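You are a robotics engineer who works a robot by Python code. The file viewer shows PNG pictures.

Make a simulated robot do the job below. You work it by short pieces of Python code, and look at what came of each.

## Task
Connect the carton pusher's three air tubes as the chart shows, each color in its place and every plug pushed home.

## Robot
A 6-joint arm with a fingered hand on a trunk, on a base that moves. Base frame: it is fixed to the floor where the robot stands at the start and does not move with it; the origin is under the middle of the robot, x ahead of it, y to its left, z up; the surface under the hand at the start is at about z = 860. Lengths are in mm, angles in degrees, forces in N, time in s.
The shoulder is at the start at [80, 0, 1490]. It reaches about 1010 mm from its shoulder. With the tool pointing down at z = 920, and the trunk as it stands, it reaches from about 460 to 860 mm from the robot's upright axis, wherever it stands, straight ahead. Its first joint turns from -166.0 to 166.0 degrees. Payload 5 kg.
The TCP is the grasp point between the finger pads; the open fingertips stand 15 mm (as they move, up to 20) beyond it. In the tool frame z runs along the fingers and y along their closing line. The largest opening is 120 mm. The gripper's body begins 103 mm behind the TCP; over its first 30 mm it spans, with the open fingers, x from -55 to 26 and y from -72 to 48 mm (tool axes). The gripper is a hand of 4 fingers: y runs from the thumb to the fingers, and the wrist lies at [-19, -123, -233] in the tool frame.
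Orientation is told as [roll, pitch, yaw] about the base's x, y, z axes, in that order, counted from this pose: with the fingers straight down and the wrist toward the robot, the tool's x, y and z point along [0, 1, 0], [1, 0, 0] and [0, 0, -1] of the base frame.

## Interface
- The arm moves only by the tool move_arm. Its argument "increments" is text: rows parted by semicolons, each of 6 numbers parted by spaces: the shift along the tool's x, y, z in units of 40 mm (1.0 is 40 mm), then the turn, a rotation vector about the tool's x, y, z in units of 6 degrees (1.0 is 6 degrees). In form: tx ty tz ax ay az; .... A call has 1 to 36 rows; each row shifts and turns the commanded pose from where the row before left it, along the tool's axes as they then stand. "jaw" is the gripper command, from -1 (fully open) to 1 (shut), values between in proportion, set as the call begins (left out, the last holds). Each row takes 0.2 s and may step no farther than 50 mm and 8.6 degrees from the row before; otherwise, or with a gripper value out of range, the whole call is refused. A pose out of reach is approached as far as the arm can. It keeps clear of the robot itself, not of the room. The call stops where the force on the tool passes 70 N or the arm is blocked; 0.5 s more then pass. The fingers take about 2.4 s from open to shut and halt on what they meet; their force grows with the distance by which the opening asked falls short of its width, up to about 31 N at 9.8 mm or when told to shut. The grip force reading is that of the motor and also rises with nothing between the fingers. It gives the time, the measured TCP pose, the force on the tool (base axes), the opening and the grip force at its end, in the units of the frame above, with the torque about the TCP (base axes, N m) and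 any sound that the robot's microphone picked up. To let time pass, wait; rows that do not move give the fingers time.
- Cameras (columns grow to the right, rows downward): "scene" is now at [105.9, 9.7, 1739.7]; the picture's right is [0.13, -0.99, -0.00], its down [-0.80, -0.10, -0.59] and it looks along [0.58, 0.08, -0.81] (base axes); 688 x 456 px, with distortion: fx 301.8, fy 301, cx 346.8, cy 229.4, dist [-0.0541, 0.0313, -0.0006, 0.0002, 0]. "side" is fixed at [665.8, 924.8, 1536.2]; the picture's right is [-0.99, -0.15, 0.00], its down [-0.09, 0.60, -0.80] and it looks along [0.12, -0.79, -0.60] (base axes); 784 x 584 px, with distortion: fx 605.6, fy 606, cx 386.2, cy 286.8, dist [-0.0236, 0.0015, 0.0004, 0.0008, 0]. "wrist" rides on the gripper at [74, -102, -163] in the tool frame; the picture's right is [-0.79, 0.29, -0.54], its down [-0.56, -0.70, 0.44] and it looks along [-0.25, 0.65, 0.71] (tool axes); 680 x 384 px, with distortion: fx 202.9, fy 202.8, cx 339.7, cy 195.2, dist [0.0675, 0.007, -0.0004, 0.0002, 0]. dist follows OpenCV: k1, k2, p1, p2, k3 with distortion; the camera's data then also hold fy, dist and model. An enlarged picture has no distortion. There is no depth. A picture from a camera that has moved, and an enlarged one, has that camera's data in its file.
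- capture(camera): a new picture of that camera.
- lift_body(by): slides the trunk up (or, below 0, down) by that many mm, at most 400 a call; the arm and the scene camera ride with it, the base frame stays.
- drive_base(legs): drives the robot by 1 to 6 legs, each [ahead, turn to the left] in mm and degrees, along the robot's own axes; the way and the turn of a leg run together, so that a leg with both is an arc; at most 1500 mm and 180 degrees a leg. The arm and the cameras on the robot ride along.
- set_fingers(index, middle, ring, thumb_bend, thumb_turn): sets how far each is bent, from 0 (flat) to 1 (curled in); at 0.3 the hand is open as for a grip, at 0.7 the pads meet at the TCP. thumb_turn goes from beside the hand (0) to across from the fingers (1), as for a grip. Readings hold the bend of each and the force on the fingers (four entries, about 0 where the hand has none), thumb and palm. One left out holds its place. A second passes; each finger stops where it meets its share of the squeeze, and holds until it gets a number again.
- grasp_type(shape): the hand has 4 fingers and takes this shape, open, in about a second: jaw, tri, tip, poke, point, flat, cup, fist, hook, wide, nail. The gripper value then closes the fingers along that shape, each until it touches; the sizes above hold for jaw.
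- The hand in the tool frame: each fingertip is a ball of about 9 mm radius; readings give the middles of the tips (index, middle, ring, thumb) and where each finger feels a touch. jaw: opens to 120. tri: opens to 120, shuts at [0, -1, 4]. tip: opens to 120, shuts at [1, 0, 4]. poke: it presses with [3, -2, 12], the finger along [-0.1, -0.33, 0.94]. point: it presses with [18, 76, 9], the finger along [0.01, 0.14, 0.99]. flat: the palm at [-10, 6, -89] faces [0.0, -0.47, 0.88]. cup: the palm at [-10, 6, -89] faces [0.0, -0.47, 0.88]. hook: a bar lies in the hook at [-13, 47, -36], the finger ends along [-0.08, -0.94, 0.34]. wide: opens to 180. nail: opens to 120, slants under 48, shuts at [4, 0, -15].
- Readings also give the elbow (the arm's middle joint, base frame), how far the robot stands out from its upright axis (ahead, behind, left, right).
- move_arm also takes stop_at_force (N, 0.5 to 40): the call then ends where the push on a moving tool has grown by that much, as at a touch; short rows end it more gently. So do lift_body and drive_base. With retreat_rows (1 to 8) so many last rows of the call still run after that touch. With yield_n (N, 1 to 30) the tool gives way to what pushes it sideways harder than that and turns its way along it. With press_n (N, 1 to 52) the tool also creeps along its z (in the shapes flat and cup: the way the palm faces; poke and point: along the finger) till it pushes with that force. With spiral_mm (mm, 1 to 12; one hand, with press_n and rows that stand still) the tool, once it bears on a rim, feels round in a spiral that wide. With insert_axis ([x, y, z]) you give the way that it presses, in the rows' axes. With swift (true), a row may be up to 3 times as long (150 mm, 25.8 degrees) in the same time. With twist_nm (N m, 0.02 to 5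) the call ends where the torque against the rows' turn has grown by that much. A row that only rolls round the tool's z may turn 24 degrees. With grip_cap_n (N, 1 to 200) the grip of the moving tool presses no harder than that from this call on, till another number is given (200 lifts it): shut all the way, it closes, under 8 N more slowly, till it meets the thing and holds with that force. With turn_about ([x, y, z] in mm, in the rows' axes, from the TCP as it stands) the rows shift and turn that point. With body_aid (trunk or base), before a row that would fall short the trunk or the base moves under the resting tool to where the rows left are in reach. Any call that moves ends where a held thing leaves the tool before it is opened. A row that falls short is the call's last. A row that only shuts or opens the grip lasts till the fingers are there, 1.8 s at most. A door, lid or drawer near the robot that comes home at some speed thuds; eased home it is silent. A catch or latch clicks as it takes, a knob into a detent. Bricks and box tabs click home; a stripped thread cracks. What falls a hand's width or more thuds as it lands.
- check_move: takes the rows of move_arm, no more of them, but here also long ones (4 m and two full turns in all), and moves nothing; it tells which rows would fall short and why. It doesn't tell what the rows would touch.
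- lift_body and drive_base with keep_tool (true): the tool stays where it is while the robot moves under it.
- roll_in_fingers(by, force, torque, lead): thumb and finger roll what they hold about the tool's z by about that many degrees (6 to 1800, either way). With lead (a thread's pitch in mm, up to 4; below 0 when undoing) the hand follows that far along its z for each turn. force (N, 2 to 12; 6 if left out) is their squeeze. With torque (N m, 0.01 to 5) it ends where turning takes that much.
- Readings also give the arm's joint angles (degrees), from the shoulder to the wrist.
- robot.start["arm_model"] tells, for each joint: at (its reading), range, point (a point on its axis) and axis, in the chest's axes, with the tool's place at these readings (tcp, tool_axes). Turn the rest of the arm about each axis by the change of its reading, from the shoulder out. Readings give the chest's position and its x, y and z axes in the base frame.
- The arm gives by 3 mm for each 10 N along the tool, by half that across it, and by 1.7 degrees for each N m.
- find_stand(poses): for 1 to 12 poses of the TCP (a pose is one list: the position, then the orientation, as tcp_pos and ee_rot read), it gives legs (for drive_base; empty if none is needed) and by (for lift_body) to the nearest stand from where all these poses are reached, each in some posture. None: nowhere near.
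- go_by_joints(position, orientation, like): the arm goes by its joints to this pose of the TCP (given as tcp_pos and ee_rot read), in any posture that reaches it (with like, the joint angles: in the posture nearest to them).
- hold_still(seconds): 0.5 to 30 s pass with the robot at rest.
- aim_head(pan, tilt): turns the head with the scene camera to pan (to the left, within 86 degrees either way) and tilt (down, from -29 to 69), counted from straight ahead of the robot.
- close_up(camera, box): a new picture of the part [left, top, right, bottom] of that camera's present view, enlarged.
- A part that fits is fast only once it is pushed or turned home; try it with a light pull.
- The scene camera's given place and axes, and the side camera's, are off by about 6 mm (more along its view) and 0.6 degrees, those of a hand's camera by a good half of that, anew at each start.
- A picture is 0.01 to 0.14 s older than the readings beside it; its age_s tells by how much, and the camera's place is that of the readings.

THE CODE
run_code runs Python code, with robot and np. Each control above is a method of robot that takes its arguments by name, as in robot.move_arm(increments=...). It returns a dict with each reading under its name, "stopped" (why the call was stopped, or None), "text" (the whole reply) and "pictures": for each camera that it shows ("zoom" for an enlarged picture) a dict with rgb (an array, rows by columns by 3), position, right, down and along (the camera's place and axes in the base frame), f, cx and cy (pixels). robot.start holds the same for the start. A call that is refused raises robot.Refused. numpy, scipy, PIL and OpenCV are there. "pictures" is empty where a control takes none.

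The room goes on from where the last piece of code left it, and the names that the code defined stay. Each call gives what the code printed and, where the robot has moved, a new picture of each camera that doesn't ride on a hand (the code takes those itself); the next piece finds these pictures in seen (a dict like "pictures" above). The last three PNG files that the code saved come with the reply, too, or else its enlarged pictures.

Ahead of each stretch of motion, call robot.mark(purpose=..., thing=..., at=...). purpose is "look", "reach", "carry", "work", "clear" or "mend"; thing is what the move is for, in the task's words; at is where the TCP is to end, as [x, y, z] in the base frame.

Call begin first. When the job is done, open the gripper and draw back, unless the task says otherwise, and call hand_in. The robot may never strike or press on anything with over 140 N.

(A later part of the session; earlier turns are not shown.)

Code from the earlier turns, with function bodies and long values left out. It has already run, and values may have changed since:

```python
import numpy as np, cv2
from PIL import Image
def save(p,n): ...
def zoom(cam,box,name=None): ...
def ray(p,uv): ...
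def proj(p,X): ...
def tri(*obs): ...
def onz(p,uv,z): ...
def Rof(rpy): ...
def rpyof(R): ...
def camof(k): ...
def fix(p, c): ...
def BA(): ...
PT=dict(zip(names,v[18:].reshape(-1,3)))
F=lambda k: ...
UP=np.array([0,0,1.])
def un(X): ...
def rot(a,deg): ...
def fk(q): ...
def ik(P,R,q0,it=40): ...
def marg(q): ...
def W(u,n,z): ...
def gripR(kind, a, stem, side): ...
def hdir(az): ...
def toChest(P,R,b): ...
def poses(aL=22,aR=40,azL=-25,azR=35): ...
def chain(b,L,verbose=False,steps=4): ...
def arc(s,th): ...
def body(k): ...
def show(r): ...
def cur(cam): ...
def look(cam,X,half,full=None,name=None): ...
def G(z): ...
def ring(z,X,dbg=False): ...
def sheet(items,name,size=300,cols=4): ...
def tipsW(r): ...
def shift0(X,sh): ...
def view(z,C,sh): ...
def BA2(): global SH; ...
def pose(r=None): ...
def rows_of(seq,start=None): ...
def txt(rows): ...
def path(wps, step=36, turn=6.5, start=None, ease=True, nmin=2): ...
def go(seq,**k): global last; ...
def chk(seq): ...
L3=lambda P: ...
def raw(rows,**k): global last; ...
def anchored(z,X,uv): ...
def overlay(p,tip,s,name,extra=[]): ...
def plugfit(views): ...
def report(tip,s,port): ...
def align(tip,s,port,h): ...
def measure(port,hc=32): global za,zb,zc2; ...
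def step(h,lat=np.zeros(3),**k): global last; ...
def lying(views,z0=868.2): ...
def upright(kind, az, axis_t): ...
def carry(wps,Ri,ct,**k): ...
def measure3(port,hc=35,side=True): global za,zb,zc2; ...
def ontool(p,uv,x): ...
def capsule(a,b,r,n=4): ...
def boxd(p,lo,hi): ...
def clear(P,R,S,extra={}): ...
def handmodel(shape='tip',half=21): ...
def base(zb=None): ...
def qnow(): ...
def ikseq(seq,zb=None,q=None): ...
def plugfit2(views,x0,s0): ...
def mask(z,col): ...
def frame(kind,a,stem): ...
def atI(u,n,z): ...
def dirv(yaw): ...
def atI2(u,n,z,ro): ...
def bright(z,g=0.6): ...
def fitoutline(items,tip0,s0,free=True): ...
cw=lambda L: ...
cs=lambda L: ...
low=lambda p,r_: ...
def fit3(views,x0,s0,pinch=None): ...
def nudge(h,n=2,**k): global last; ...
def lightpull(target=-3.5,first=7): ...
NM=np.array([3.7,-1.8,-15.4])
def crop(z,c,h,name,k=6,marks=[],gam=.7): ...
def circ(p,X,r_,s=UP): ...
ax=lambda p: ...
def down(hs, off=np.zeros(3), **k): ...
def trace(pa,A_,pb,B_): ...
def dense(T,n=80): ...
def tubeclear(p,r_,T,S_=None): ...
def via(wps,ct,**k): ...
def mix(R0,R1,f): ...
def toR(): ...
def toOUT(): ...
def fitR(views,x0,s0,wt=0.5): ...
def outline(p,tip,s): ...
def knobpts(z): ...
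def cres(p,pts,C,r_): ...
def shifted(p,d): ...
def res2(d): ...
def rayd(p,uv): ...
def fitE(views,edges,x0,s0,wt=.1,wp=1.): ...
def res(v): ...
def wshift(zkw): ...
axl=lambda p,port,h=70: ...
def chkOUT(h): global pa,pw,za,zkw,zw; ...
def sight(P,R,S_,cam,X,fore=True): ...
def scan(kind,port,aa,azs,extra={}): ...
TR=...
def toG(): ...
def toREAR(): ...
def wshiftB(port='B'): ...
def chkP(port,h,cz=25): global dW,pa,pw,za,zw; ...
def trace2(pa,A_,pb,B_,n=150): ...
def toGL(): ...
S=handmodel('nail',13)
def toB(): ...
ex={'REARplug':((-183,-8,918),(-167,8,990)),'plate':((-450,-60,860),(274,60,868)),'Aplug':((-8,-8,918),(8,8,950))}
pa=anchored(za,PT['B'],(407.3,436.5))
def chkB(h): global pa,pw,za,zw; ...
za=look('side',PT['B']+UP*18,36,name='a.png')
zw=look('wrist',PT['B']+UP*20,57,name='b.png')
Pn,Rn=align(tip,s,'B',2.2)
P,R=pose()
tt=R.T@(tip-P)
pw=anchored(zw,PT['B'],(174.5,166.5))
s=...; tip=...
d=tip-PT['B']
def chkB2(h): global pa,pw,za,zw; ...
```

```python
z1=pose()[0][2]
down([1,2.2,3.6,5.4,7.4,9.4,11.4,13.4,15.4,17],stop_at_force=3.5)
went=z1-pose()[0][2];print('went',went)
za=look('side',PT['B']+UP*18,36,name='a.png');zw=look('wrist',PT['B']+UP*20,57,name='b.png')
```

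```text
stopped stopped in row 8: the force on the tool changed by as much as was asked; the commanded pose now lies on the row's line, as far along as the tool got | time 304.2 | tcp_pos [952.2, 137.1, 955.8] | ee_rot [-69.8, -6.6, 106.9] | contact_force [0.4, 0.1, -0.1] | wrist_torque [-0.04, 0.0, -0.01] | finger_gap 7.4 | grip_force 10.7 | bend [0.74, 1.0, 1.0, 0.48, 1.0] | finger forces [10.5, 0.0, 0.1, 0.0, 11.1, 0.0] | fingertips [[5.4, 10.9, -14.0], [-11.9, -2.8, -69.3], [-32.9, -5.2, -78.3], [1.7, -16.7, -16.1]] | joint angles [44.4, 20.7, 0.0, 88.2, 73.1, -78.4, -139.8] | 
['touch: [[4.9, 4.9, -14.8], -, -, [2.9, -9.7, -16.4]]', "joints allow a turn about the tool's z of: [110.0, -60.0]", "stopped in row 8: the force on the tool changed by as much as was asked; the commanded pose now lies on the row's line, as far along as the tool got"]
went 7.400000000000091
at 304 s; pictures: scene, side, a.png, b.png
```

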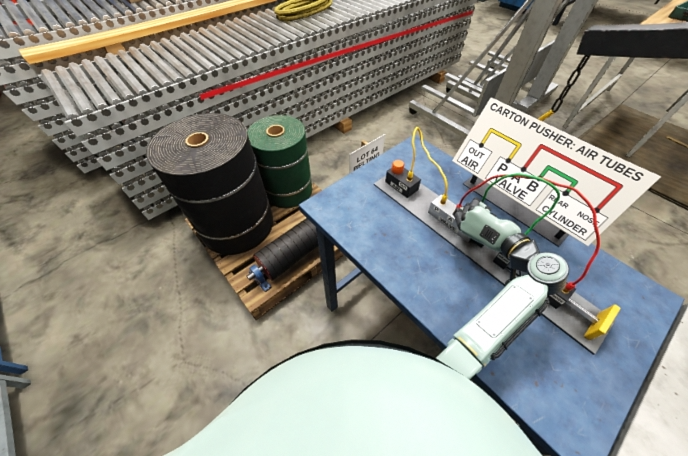

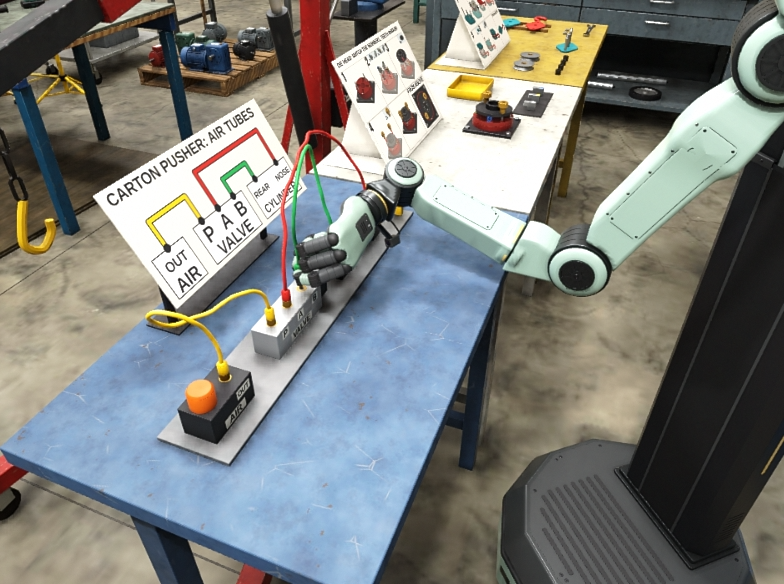

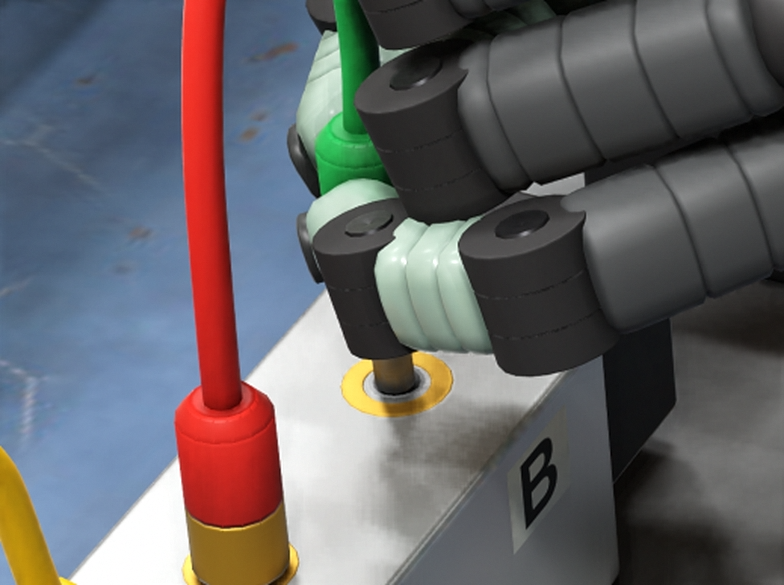

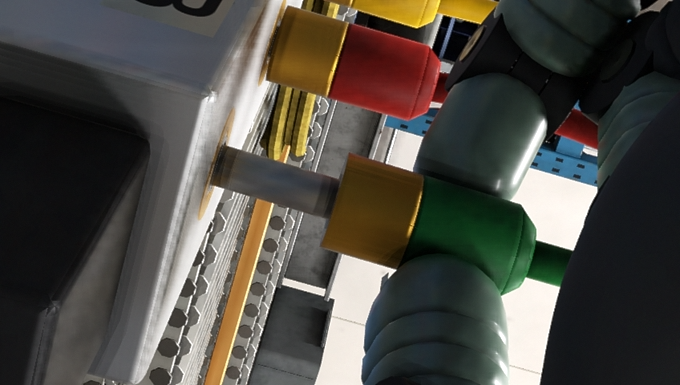

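```python
P,R=pose();dn=R.T@-UP;z2=P[2]
raw([np.zeros(6)]*8,jaw=1,grip_cap_n=25,press_n=17,insert_axis=[float(x) for x in dn]);print('went',z2-pose()[0][2])
za=look('side',PT['B']+UP*18,36,name='a.png');zw=look('wrist',PT['B']+UP*20,57,name='b.png')
```

```text
stopped None | time 306.1 | tcp_pos [951.1, 137.8, 942.8] | ee_rot [-69.9, -6.7, 106.9] | contact_force [-1.0, -1.3, 11.8] | wrist_torque [-0.01, 0.18, -0.02] | finger_gap 8.0 | grip_force 25.6 | bend [0.75, 1.0, 1.0, 0.48, 1.0] | finger forces [23.5, 0.1, 0.1, 0.0, 24.0, 0.0] | fingertips [[5.9, 11.1, -14.2], [-11.3, -1.4, -69.2], [-32.9, -5.2, -78.3], [1.3, -16.3, -16.9]] | joint angles [44.3, 20.5, 0.0, 86.3, 73.6, -77.8, -141.9] | 
['mean force: [-0.18, -0.57, 9.5]', 'touch: [[5.0, 5.1, -15.3], -, -, [2.4, -9.5, -17.0]]', "joints allow a turn about the tool's z of: [110.0, -60.0]"]
went 13.0
at 306 s; pictures: scene, side, a.png, b.png
```

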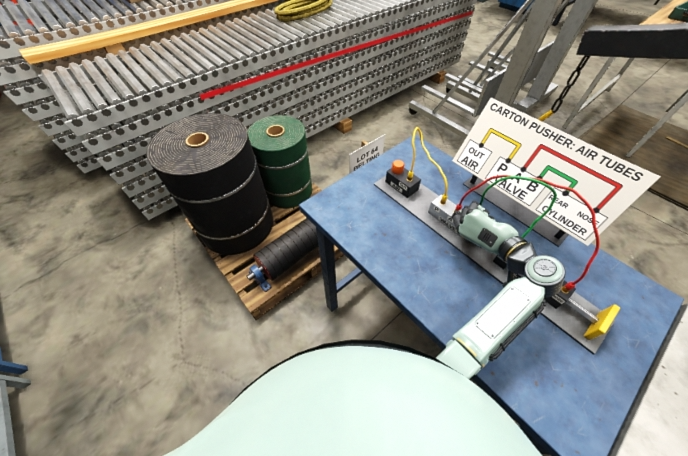

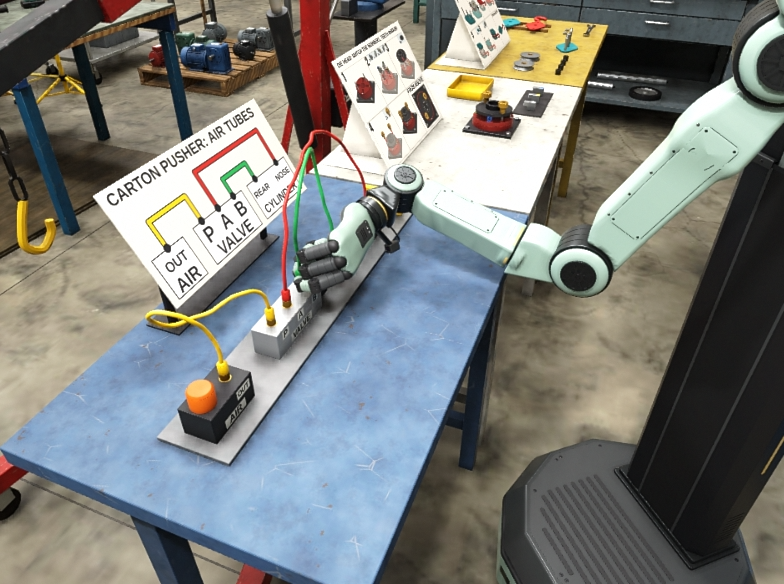

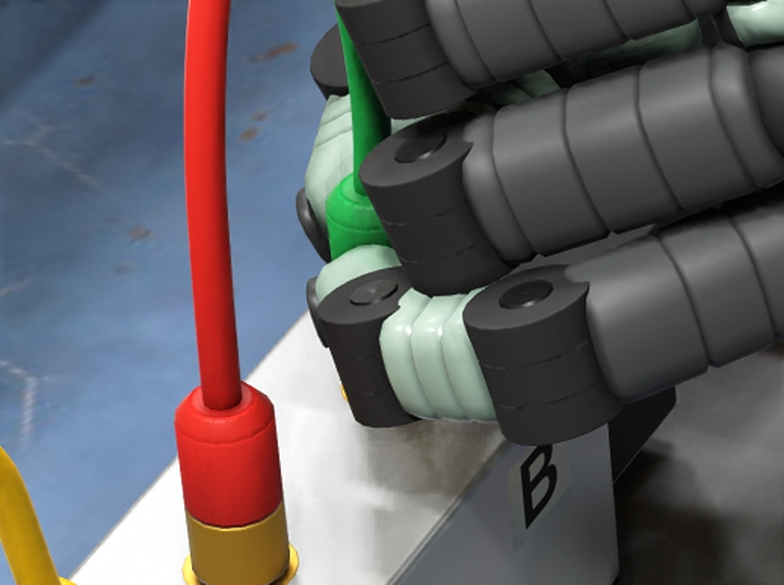

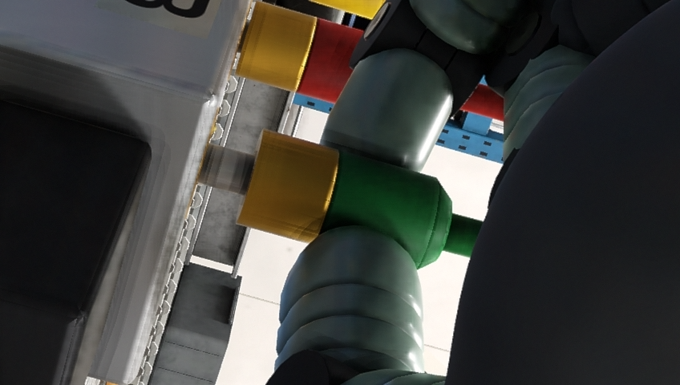

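```python
raw([np.zeros(6)]*8,press_n=19,insert_axis=[float(x) for x in dn]);print('went',z2-pose()[0][2])
za=look('side',PT['B']+UP*18,36,name='a.png');zw=look('wrist',PT['B']+UP*20,57,name='b.png')
```

```text
stopped None | time 307.9 | tcp_pos [951.6, 136.2, 934.3] | ee_rot [-70.1, -6.7, 106.8] | contact_force [-0.7, -0.8, 17.8] | wrist_torque [-0.08, 0.25, -0.02] | finger_gap 8.1 | grip_force 25.0 | bend [0.75, 1.0, 1.0, 0.48, 1.0] | finger forces [23.5, 0.0, 0.1, 0.0, 23.8, 0.1] | fingertips [[5.9, 11.1, -14.2], [-11.3, -1.4, -69.2], [-32.9, -5.2, -78.3], [1.5, -16.3, -16.4]] | joint angles [44.4, 20.3, 0.0, 85.0, 74.0, -77.3, -143.4] | 
['mean force: [-0.92, -0.42, 12.67]', 'touch: [[4.6, 6.4, -14.7], -, -, [2.0, -8.1, -16.5]]', "joints allow a turn about the tool's z of: [110.0, -60.0]", 'heard: snap']
went 21.5
at 308 s; pictures: scene, side, a.png, b.png
```

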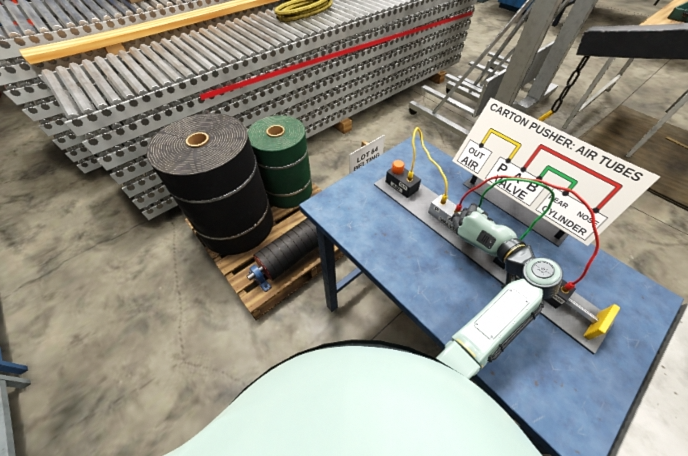

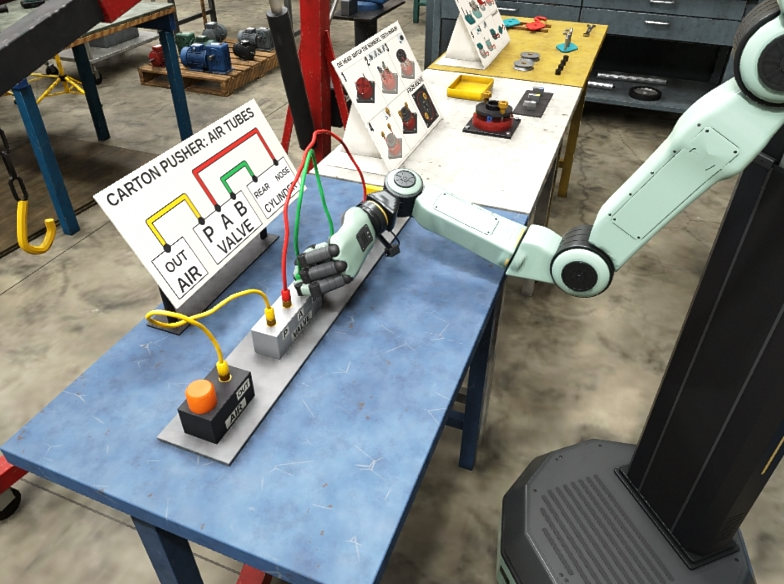

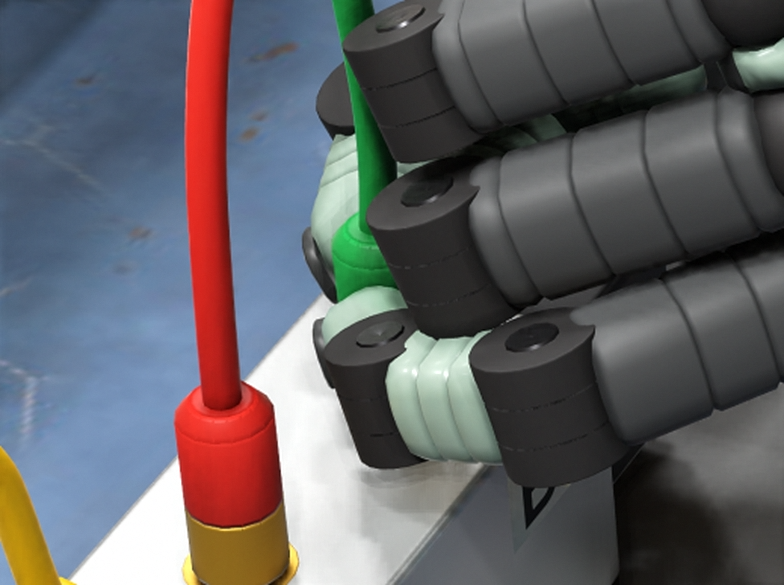

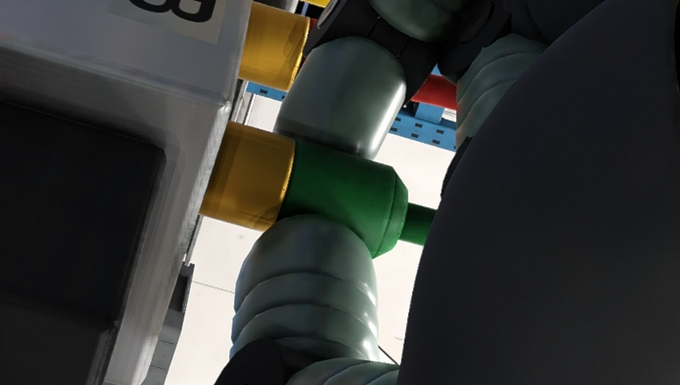

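```python
robot.mark(purpose='work',thing='green plug in valve port B, light pull',at=L3(pose()[0]+UP*4))
f=lightpull(first=11)
zw=look('wrist',PT['B']+UP*20,57,name='b.png')
S=handmodel('nail',22)
def out():
    P,R=pose();c0=P+R@NM;Re=gripR('L',40,-UP,hdir(0))
    return via([(c0-hdir(30)*20+UP*7,R),(c0-hdir(15)*65+UP*28,R),(W(-70,-150,1010),mix(R,Re,.55)),(W(-70,-230,1050),Re)],NM,step=36)
seq=out();chk(seq)
ex['Bplug']=((-56,-6,918),(-44,6,950))
for p,r_ in seq: print(un(p+r_@NM).round(),low(p,r_),{k:v for k,v in clear(p,r_,S,ex).items() if v<40},tubeclear(p,r_,TR))
print(np.array([q for q,e in ikseq(seq)])[::3])
```

```text
dz 11 tcp z 936.6 [-1.1, 0.3, 1.3] [] [24.3, 0.0, 0.0, 0.2, 24.7, 0.0]
dz 2.016 tcp z 937.0 [-1.2, -1.1, -1.5] [] [24.1, 0.0, 0.0, 0.1, 25.1, 0.0]
dz 1.0 tcp z 937.1 [-0.9, -1.5, -5.6] [] [23.8, 0.0, 0.1, 0.0, 24.8, 0.0]
10 would fall short: row 9, 10 (row 9: joint 3 at its end (1 is at the shoulder); short by 11.0 mm and 2.0 degrees; the last pose is in reach with the trunk moved by 50.0 mm; with body_aid the robot looks for a place from which the rows are in reach)
fingertips at the last pose, as now bent (base frame): [[708.0, 174.0, 1050.0], [676.0, 168.0, 1098.0], [681.0, 164.0, 1120.0], [702.0, 148.0, 1052.0]]
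[-55.  -7. 942.] 896.9 {'valve': 8.7, 'cyl': 30.9, 'REARplug': 33.8, 'Aplug': 18.4, 'Bplug': 6.9} 26.5
[-61. -29. 952.] 906.1 {'valve': 17.8, 'cyl': 35.5, 'REARplug': 35.5, 'Aplug': 36.8, 'Bplug': 17.2} 44.8
[-65. -58. 965.] 920.0 {'valve': 34.8} 68.8
[-67. -86. 979.] 943.3 {} 90.8
[ -69. -113.  992.] 967.5 {} 111.7
[ -70. -139. 1005.] 992.3 {} 133.8
[ -70. -168. 1019.] 1007.5 {} 158.1
[ -70. -197. 1033.] 1023.5 {} 183.3
[ -70. -219. 1045.] 1035.6 {} 203.0
[ -70. -230. 1050.] 1040.9 {} 212.3
[[  45.   19.   88.   74.  -79. -141.]
 [  46.    9.  111.   68.  -82. -126.]
 [  40.    2.  136.   47.  -86.  -98.]
 [  32.    1.  151.   30.  -97.  -79.]]
at 310 s; pictures: scene, side, b.png
```

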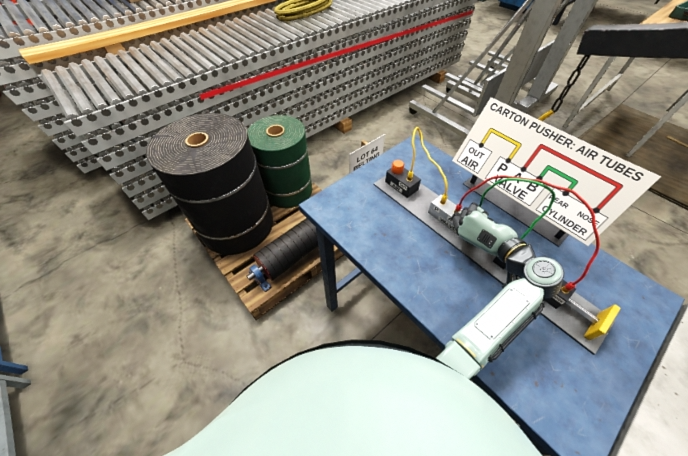

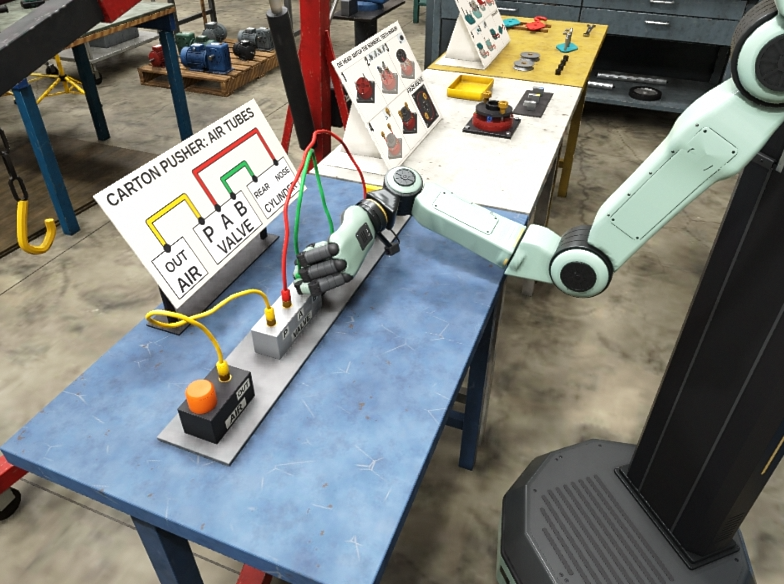

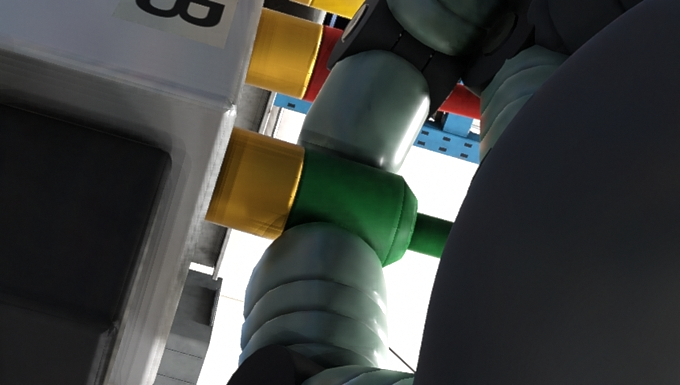

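```python
def out():
    P,R=pose();c0=P+R@NM;Re=gripR('L',24,-UP,hdir(8))
    return via([(c0-hdir(30)*20+UP*7,R),(c0-hdir(15)*65+UP*26,R),(W(-55,-150,990),mix(R,Re,.6)),(W(-20,-215,1005),Re)],NM,step=36)
seq=out();msg=robot.check_move(increments=txt(rows_of(seq)))['text'];print(msg[:200])
if 'every row is in reach' in msg:
    robot.mark(purpose='clear',thing='green plug in valve port B',at=L3(seq[-1][0]))
    P,R=pose()
    raw(rows_of([(P-UP*1.5,R),(P-UP*2.6,R)]),jaw=0.6)
    raw([np.zeros(6)],jaw=0.6)
    seq=out();rw=rows_of(seq)
    raw(rw[:4]);raw(rw[4:],jaw=-1)
    print(un(pose()[0]))
```

```text
every row is in reach
fingertips at the last pose, as now bent (base frame): [[733.0, 220.0, 1005.0], [689.0, 211.0, 1043.0], [689.0, 208.0, 1065.0], [729.0, 193.0, 1007.0]]
stopped None | time 310.8 | tcp_pos [951.2, 137.4, 937.5] | ee_rot [-69.9, -6.7, 106.8] | contact_force [-0.4, -0.5, -0.9] | wrist_torque [0.02, -0.02, 0.0] | finger_gap 11.0 | grip_force 0.1 | bend [0.74, 1.0, 1.0, 0.48, 1.0] | finger forces [0.8, 0.0, 0.0, 0.1, 0.5, 0.0] | fingertips [[5.5, 12.9, -14.1], [-11.3, -1.4, -69.2], [-32.9, -5.2, -78.3], [3.0, -18.8, -17.3]] | joint angles [44.4, 20.2, 0.0, 85.8, 73.8, -77.6, -142.7] | 
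['touch: [[3.8, 5.0, -15.1], -, -, [4.4, -8.7, -16.7]]', "joints allow a turn about the tool's z of: [110.0, -60.0]"]
stopped None | time 311.7 | tcp_pos [951.0, 137.0, 937.2] | ee_rot [-69.8, -6.9, 106.9] | contact_force [0.7, -1.5, 0.3] | wrist_torque [0.03, -0.02, 0.0] | finger_gap 25.3 | grip_force 0.0 | bend [0.72, 0.93, 0.95, 0.48, 1.0] | finger forces [0.1, 0.0, 0.1, 0.0, 0.1, 0.0] | fingertips [[3.1, 21.9, -15.4], [-11.7, -4.6, -56.5], [-33.0, -7.5, -66.1], [3.1, -22.5, -16.2]] | joint angles [44.5, 20.3, 0.0, 85.8, 73.8, -77.6, -142.6] | 
['mean force: [-0.35, -0.25, -0.06]', "joints allow a turn about the tool's z of: [110.0, -60.0]"]
stopped None | time 313.7 | tcp_pos [858.1, 143.1, 970.2] | ee_rot [-69.0, -5.5, 102.5] | contact_force [-0.2, -0.2, -0.6] | wrist_torque [-0.02, 0.01, -0.02] | finger_gap 24.9 | grip_force 0.0 | bend [0.72, 0.93, 0.95, 0.48, 1.0] | finger forces [0.0, 0.0, 0.0, 0.0, 0.0, 0.1] | fingertips [[3.1, 21.9, -15.4], [-11.1, -3.6, -55.1], [-33.0, -7.5, -66.1], [3.1, -22.5, -16.2]] | joint angles [45.9, 7.2, 0.0, 111.2, 68.8, -79.7, -130.1] | 
["joints allow a turn about the tool's z of: [100.0, -70.0]"]
stopped None | time 315.8 | tcp_pos [747.9, 209.7, 999.4] | ee_rot [-66.2, 0.4, 85.2] | contact_force [0.9, 0.7, -0.8] | wrist_torque [0.0, 0.03, -0.04] | finger_gap 110.2 | grip_force 0.0 | bend [0.3, 0.93, 0.95, 0.33, 0.97] | finger forces [0.0, 0.0, 0.0, 0.1, 0.1, 0.0] | fingertips [[0.2, 67.9, 2.2], [-11.1, -3.6, -55.1], [-33.0, -7.5, -66.1], [0.9, -70.0, 2.0]] | joint angles [25.4, -12.1, 0.0, 141.5, 33.4, -65.6, -102.1] | 
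["joints allow a turn about the tool's z of: [10.0, -70.0]"]
[ -14.15 -199.75  999.4 ]
at 316 s; pictures: scene, side
```

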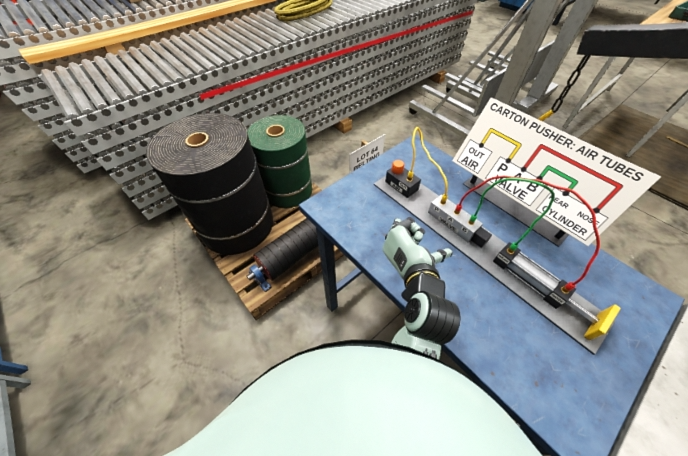

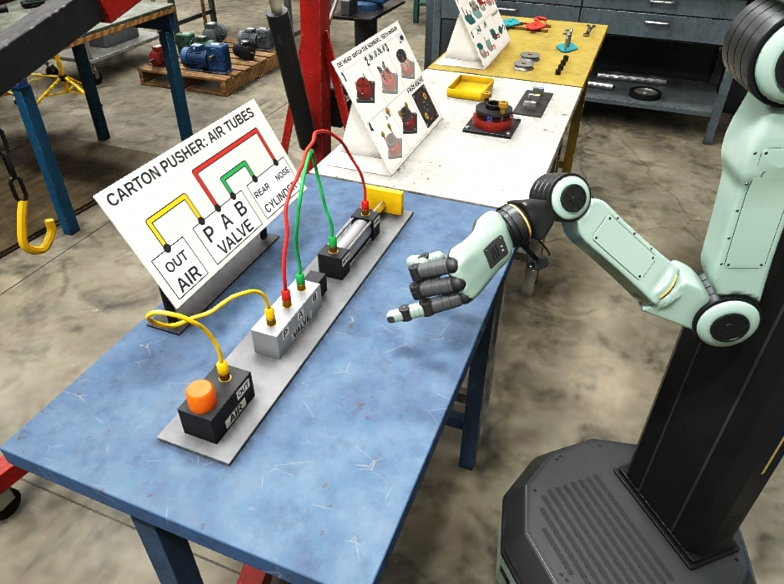

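```python
def tiles(cam,half):
    T=[]
    for k in('OUT','P','A','B','REAR','NOSE'):
        z=look(cam,PT[k]+UP*10,half);p=G(z);c_=proj(p,PT[k]+UP*14).astype(int);im=z['rgb'].copy()
        h=130;pad=np.pad(im,((h,h),(h,h),(0,0)));t=pad[c_[1]:c_[1]+2*h,c_[0]:c_[0]+2*h]
        t=np.ascontiguousarray(cv2.resize(t,(420,420),interpolation=cv2.INTER_CUBIC));cv2.putText(t,k,(8,24),0,.8,(255,255,255),2);T.append(t)
    return np.vstack([np.hstack(T[:3]),np.hstack(T[3:])])
Image.fromarray(tiles('side',36)).save('a.png')
Image.fromarray(tiles('wrist',57)).save('b.png')
z=look('scene',W(-80,20,1000),135,name='c.png')
```

```text
Traceback (most recent call last):
  File "code189", line 9, in <module>
    Image.fromarray(tiles('wrist',57)).save('b.png')
                    ~~~~~^^^^^^^^^^^^
  File "code189", line 4, in tiles
    z=look(cam,PT[k]+UP*10,half);p=G(z);c_=proj(p,PT[k]+UP*14).astype(int);im=z['rgb'].copy()
  File "code13", line 7, in look
    z=robot.close_up(camera=cam,box=[int(round(b)) for b in box])['pictures']['zoom'];z['cam']=cam
      ~~~~~~~~~~~~~~^^^^^^^^^^^^^^^^^^^^^^^^^^^^^^^^^^^^^^^^^^^^^
Refused: 450 is not a number from 0 to 384
at 330 s; pictures: a.png
```

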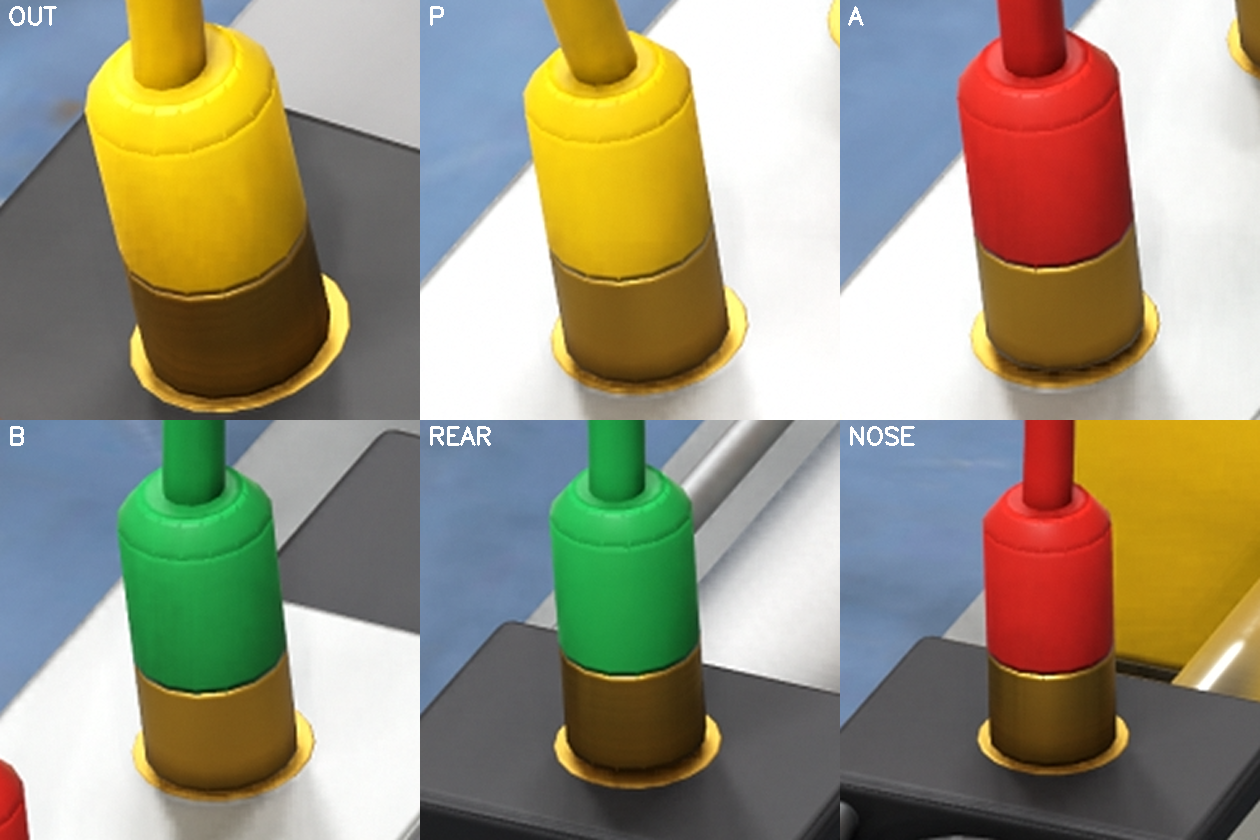

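```python
wf=fix(cur('wrist'),'wrist');T=[]
for k in('OUT','P','A','B'):
    u_,v_=proj(wf,PT[k]);print(k,round(u_),round(v_))
    if 20<u_<660 and 20<v_<364:
        z=look('wrist',PT[k]+UP*5,57,full=cur('wrist'));c_=proj(G(z),PT[k]+UP*5).astype(int);h=70
        pad=np.pad(z['rgb'],((h,h),(h,h),(0,0)));t=np.ascontiguousarray(cv2.resize(pad[c_[1]:c_[1]+2*h,c_[0]:c_[0]+2*h],(560,560),interpolation=cv2.INTER_CUBIC));cv2.putText(t,k,(8,24),0,.8,(255,255,255),2);T.append(t)
while len(T)<4: T.append(np.zeros((560,560,3),np.uint8))
Image.fromarray(np.vstack([np.hstack(T[:2]),np.hstack(T[2:])])).save('b.png')
# height of the collar's upper edge over the ring, from the side camera
for k in('OUT','P','A','B','REAR','NOSE'):
    z=look('side',PT[k]+UP*10,36);p=G(z);e=(p['position']-PT[k])*[1,1,0];e/=np.linalg.norm(e)
    hs=np.arange(6,17,.05);im=cv2.GaussianBlur(z['rgb'].astype(np.float32),(0,0),.7)
    col=np.array([cv2.getRectSubPix(im,(1,1),tuple(map(float,proj(p,PT[k]+e*7.5+UP*h))))[0,0] for h in hs])
    ref=np.median(col[-20:],axis=0);dd=np.linalg.norm(col-ref,axis=1);i=np.where(dd>.5*np.median(dd[:30]))[0].max()
    print(k,'collar top at',round(hs[i],2))
z=look('scene',W(-80,20,1000),135,name='c.png')
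```

```text
OUT 309 214
P 282 260
A 268 286
B 249 319
OUT collar top at 12.6
P collar top at 12.9
A collar top at 13.75
B collar top at 12.65
REAR collar top at 13.8
NOSE collar top at 13.05
at 344 s; pictures: b.png, c.png
```

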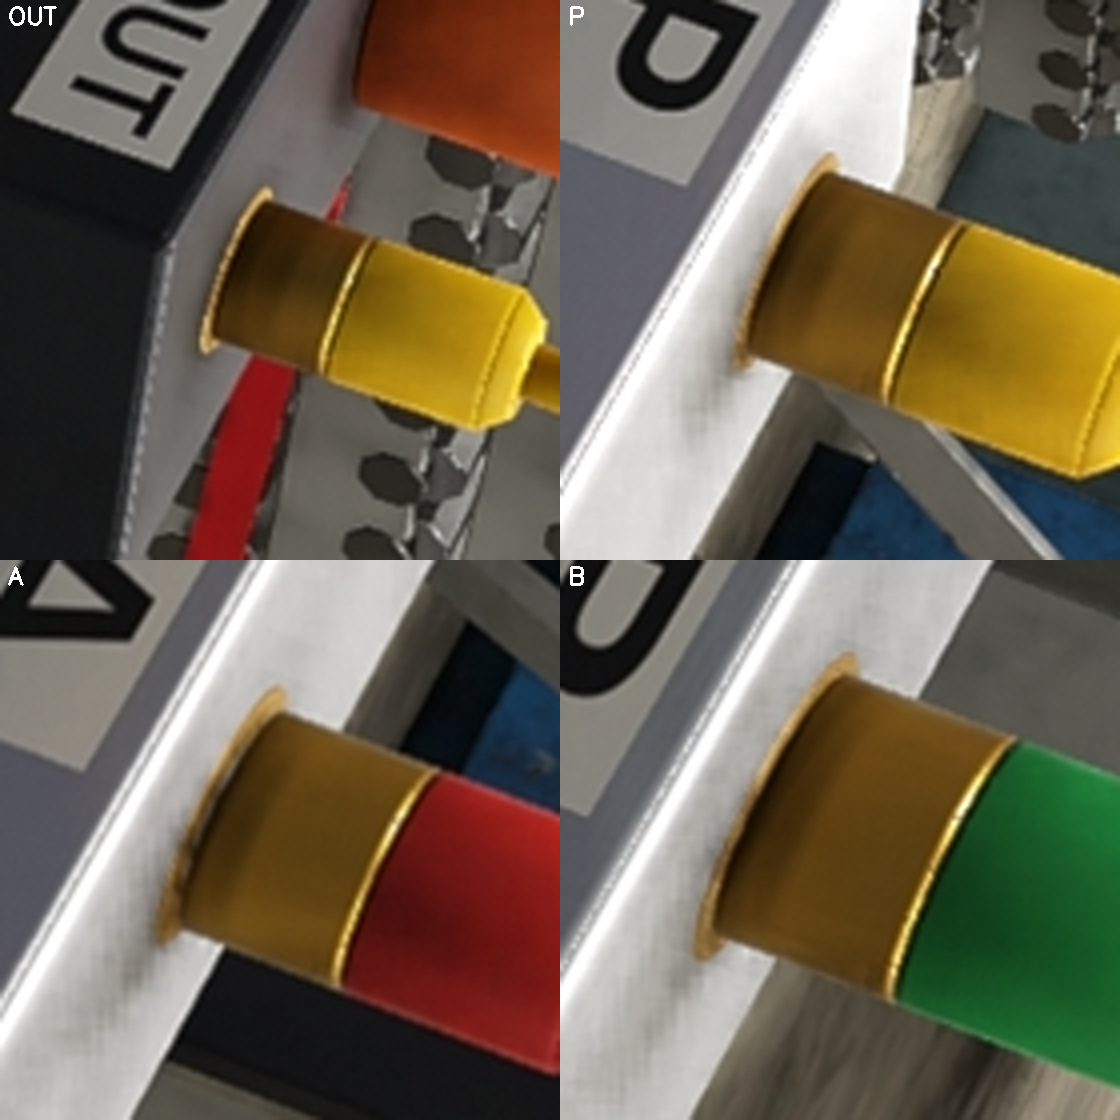

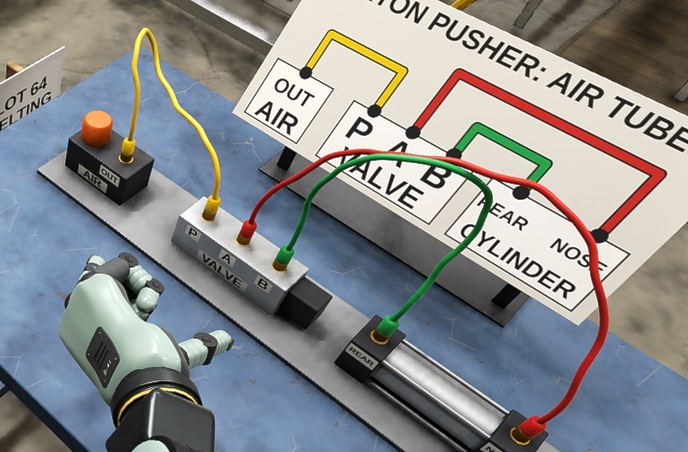

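```python
def collar(z,k):
    p=G(z);e=(p['position']-PT[k])*[1,1,0];e/=np.linalg.norm(e);t=np.cross(UP,e)
    im=cv2.GaussianBlur(z['rgb'].astype(np.float32),(0,0),.6);smp=lambda X:cv2.getRectSubPix(im,(1,1),tuple(map(float,proj(p,X))))[0,0]
    # rectified strip: columns across the plug, rows along its height, on the plane touching its near side
    return np.array([[smp(PT[k]+e*7.5+t*x+UP*h) for x in np.arange(-13,13,.1)] for h in np.arange(18,-5,-.1)]).clip(0,255).astype(np.uint8)
ks=('OUT','P','A','B','REAR','NOSE');rows=[]
for cam,half in(('side',33),('scene',19),('wrist',57)):
    T=[]
    for k in ks:
        if cam=='wrist' and k in('REAR','NOSE'): T.append(np.zeros((230,260,3),np.uint8));continue
        t=np.ascontiguousarray((255*(collar(look(cam,PT[k]+UP*8,half),k)/255.)**.75).astype(np.uint8))
        for h in(0,12): cv2.line(t,(0,180-h*10),(25,180-h*10),(0,255,255),1);cv2.line(t,(235,180-h*10),(260,180-h*10),(0,255,255),1)
        cv2.putText(t,k,(4,16),0,.55,(255,255,255),1);T.append(t)
    rows.append(np.hstack(T))
Image.fromarray(np.vstack(rows)).save('a.png')
```

```text
at 381 s; pictures: a.png
```

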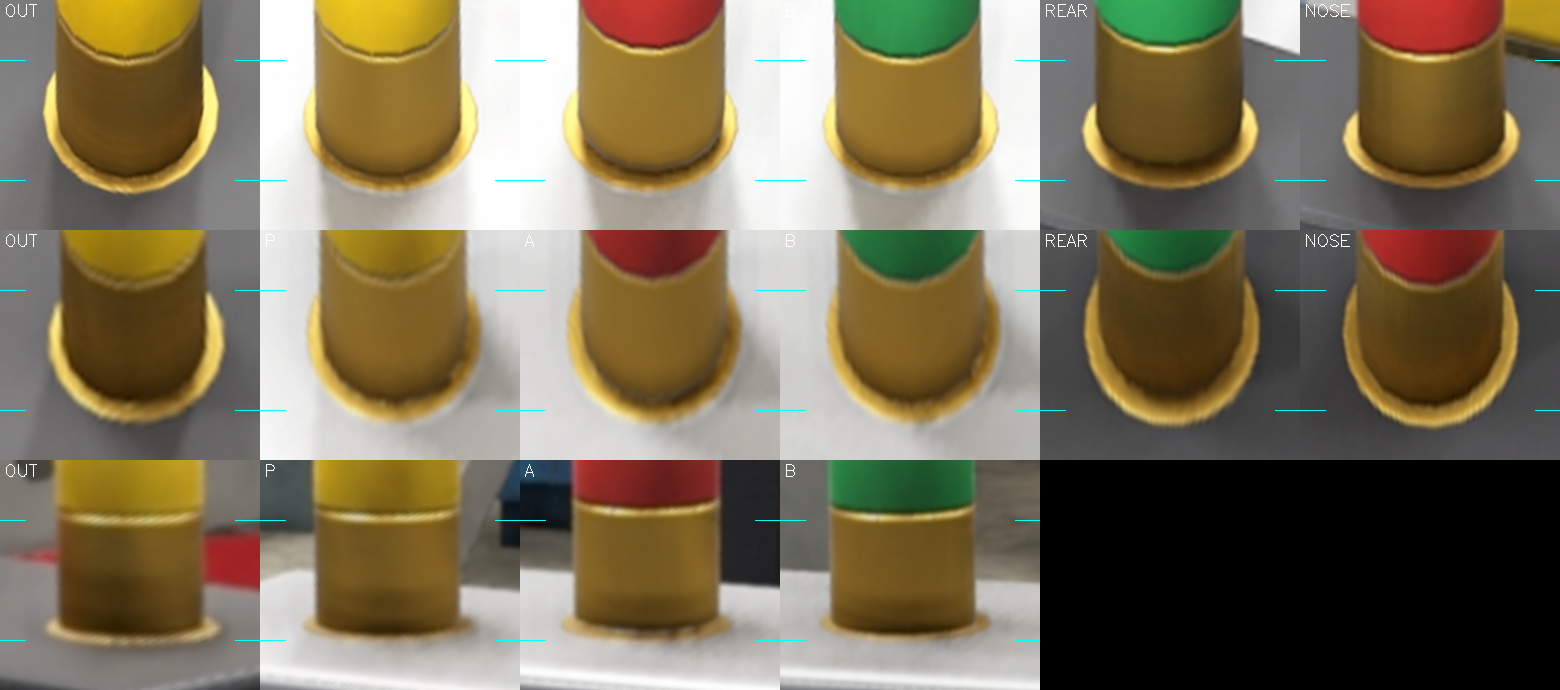

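```python
def seat(k,cam='side',half=33):
    z=look(cam,PT[k]+UP*10,half);p=G(z);e=(p['position']-PT[k])*[1,1,0];e/=np.linalg.norm(e)
    hs=np.arange(6,17,.02);im=cv2.GaussianBlur(z['rgb'].astype(np.float32),(0,0),.7)
    col=np.array([cv2.getRectSubPix(im,(1,1),tuple(map(float,proj(p,PT[k]+e*7.5+UP*h))))[0,0] for h in hs])
    ref=np.median(col[-50:],axis=0);dd=np.linalg.norm(col-ref,axis=1);return round(float(hs[np.where(dd>.5*np.median(dd[:70]))[0].max()]),2)
print({k:seat(k) for k in ks})
r=robot.hold_still(seconds=20);print(r['time'],[l for l in r['text'].split('\n') if l.startswith('heard')])
print({k:seat(k) for k in ks})
za=look('side',PT['REAR']+UP*18,36,name='a.png')
```

```text
{'OUT': 12.62, 'P': 12.96, 'A': 13.8, 'B': 12.68, 'REAR': 13.86, 'NOSE': 13.1}
410.0 []
{'OUT': 12.6, 'P': 12.96, 'A': 13.8, 'B': 12.66, 'REAR': 13.86, 'NOSE': 13.1}
at 418 s; pictures: scene, side, a.png
```

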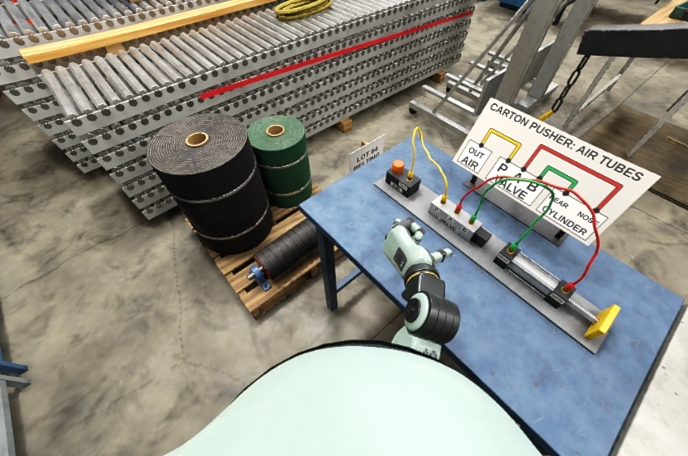

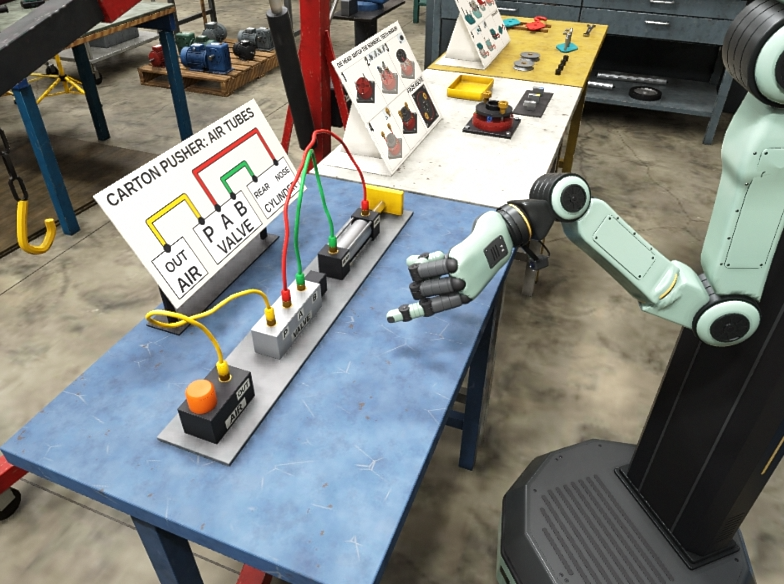

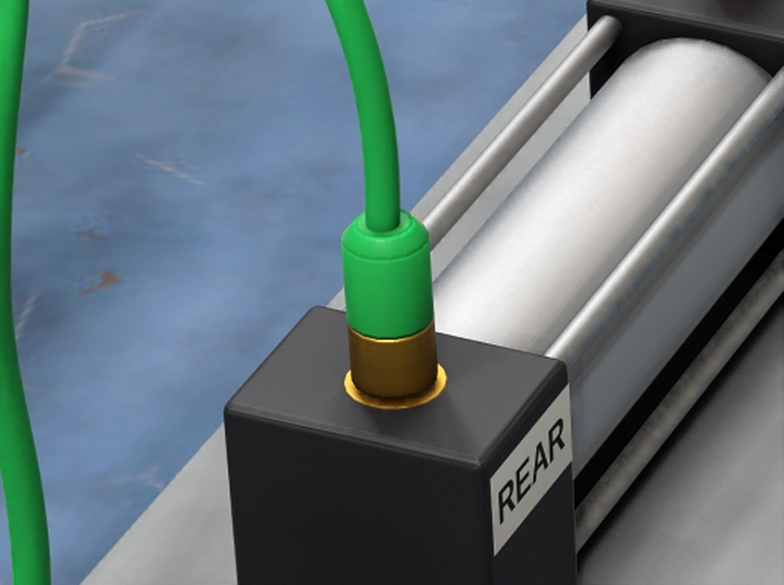

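Request:
hand_in()

```text
Handed in.
```

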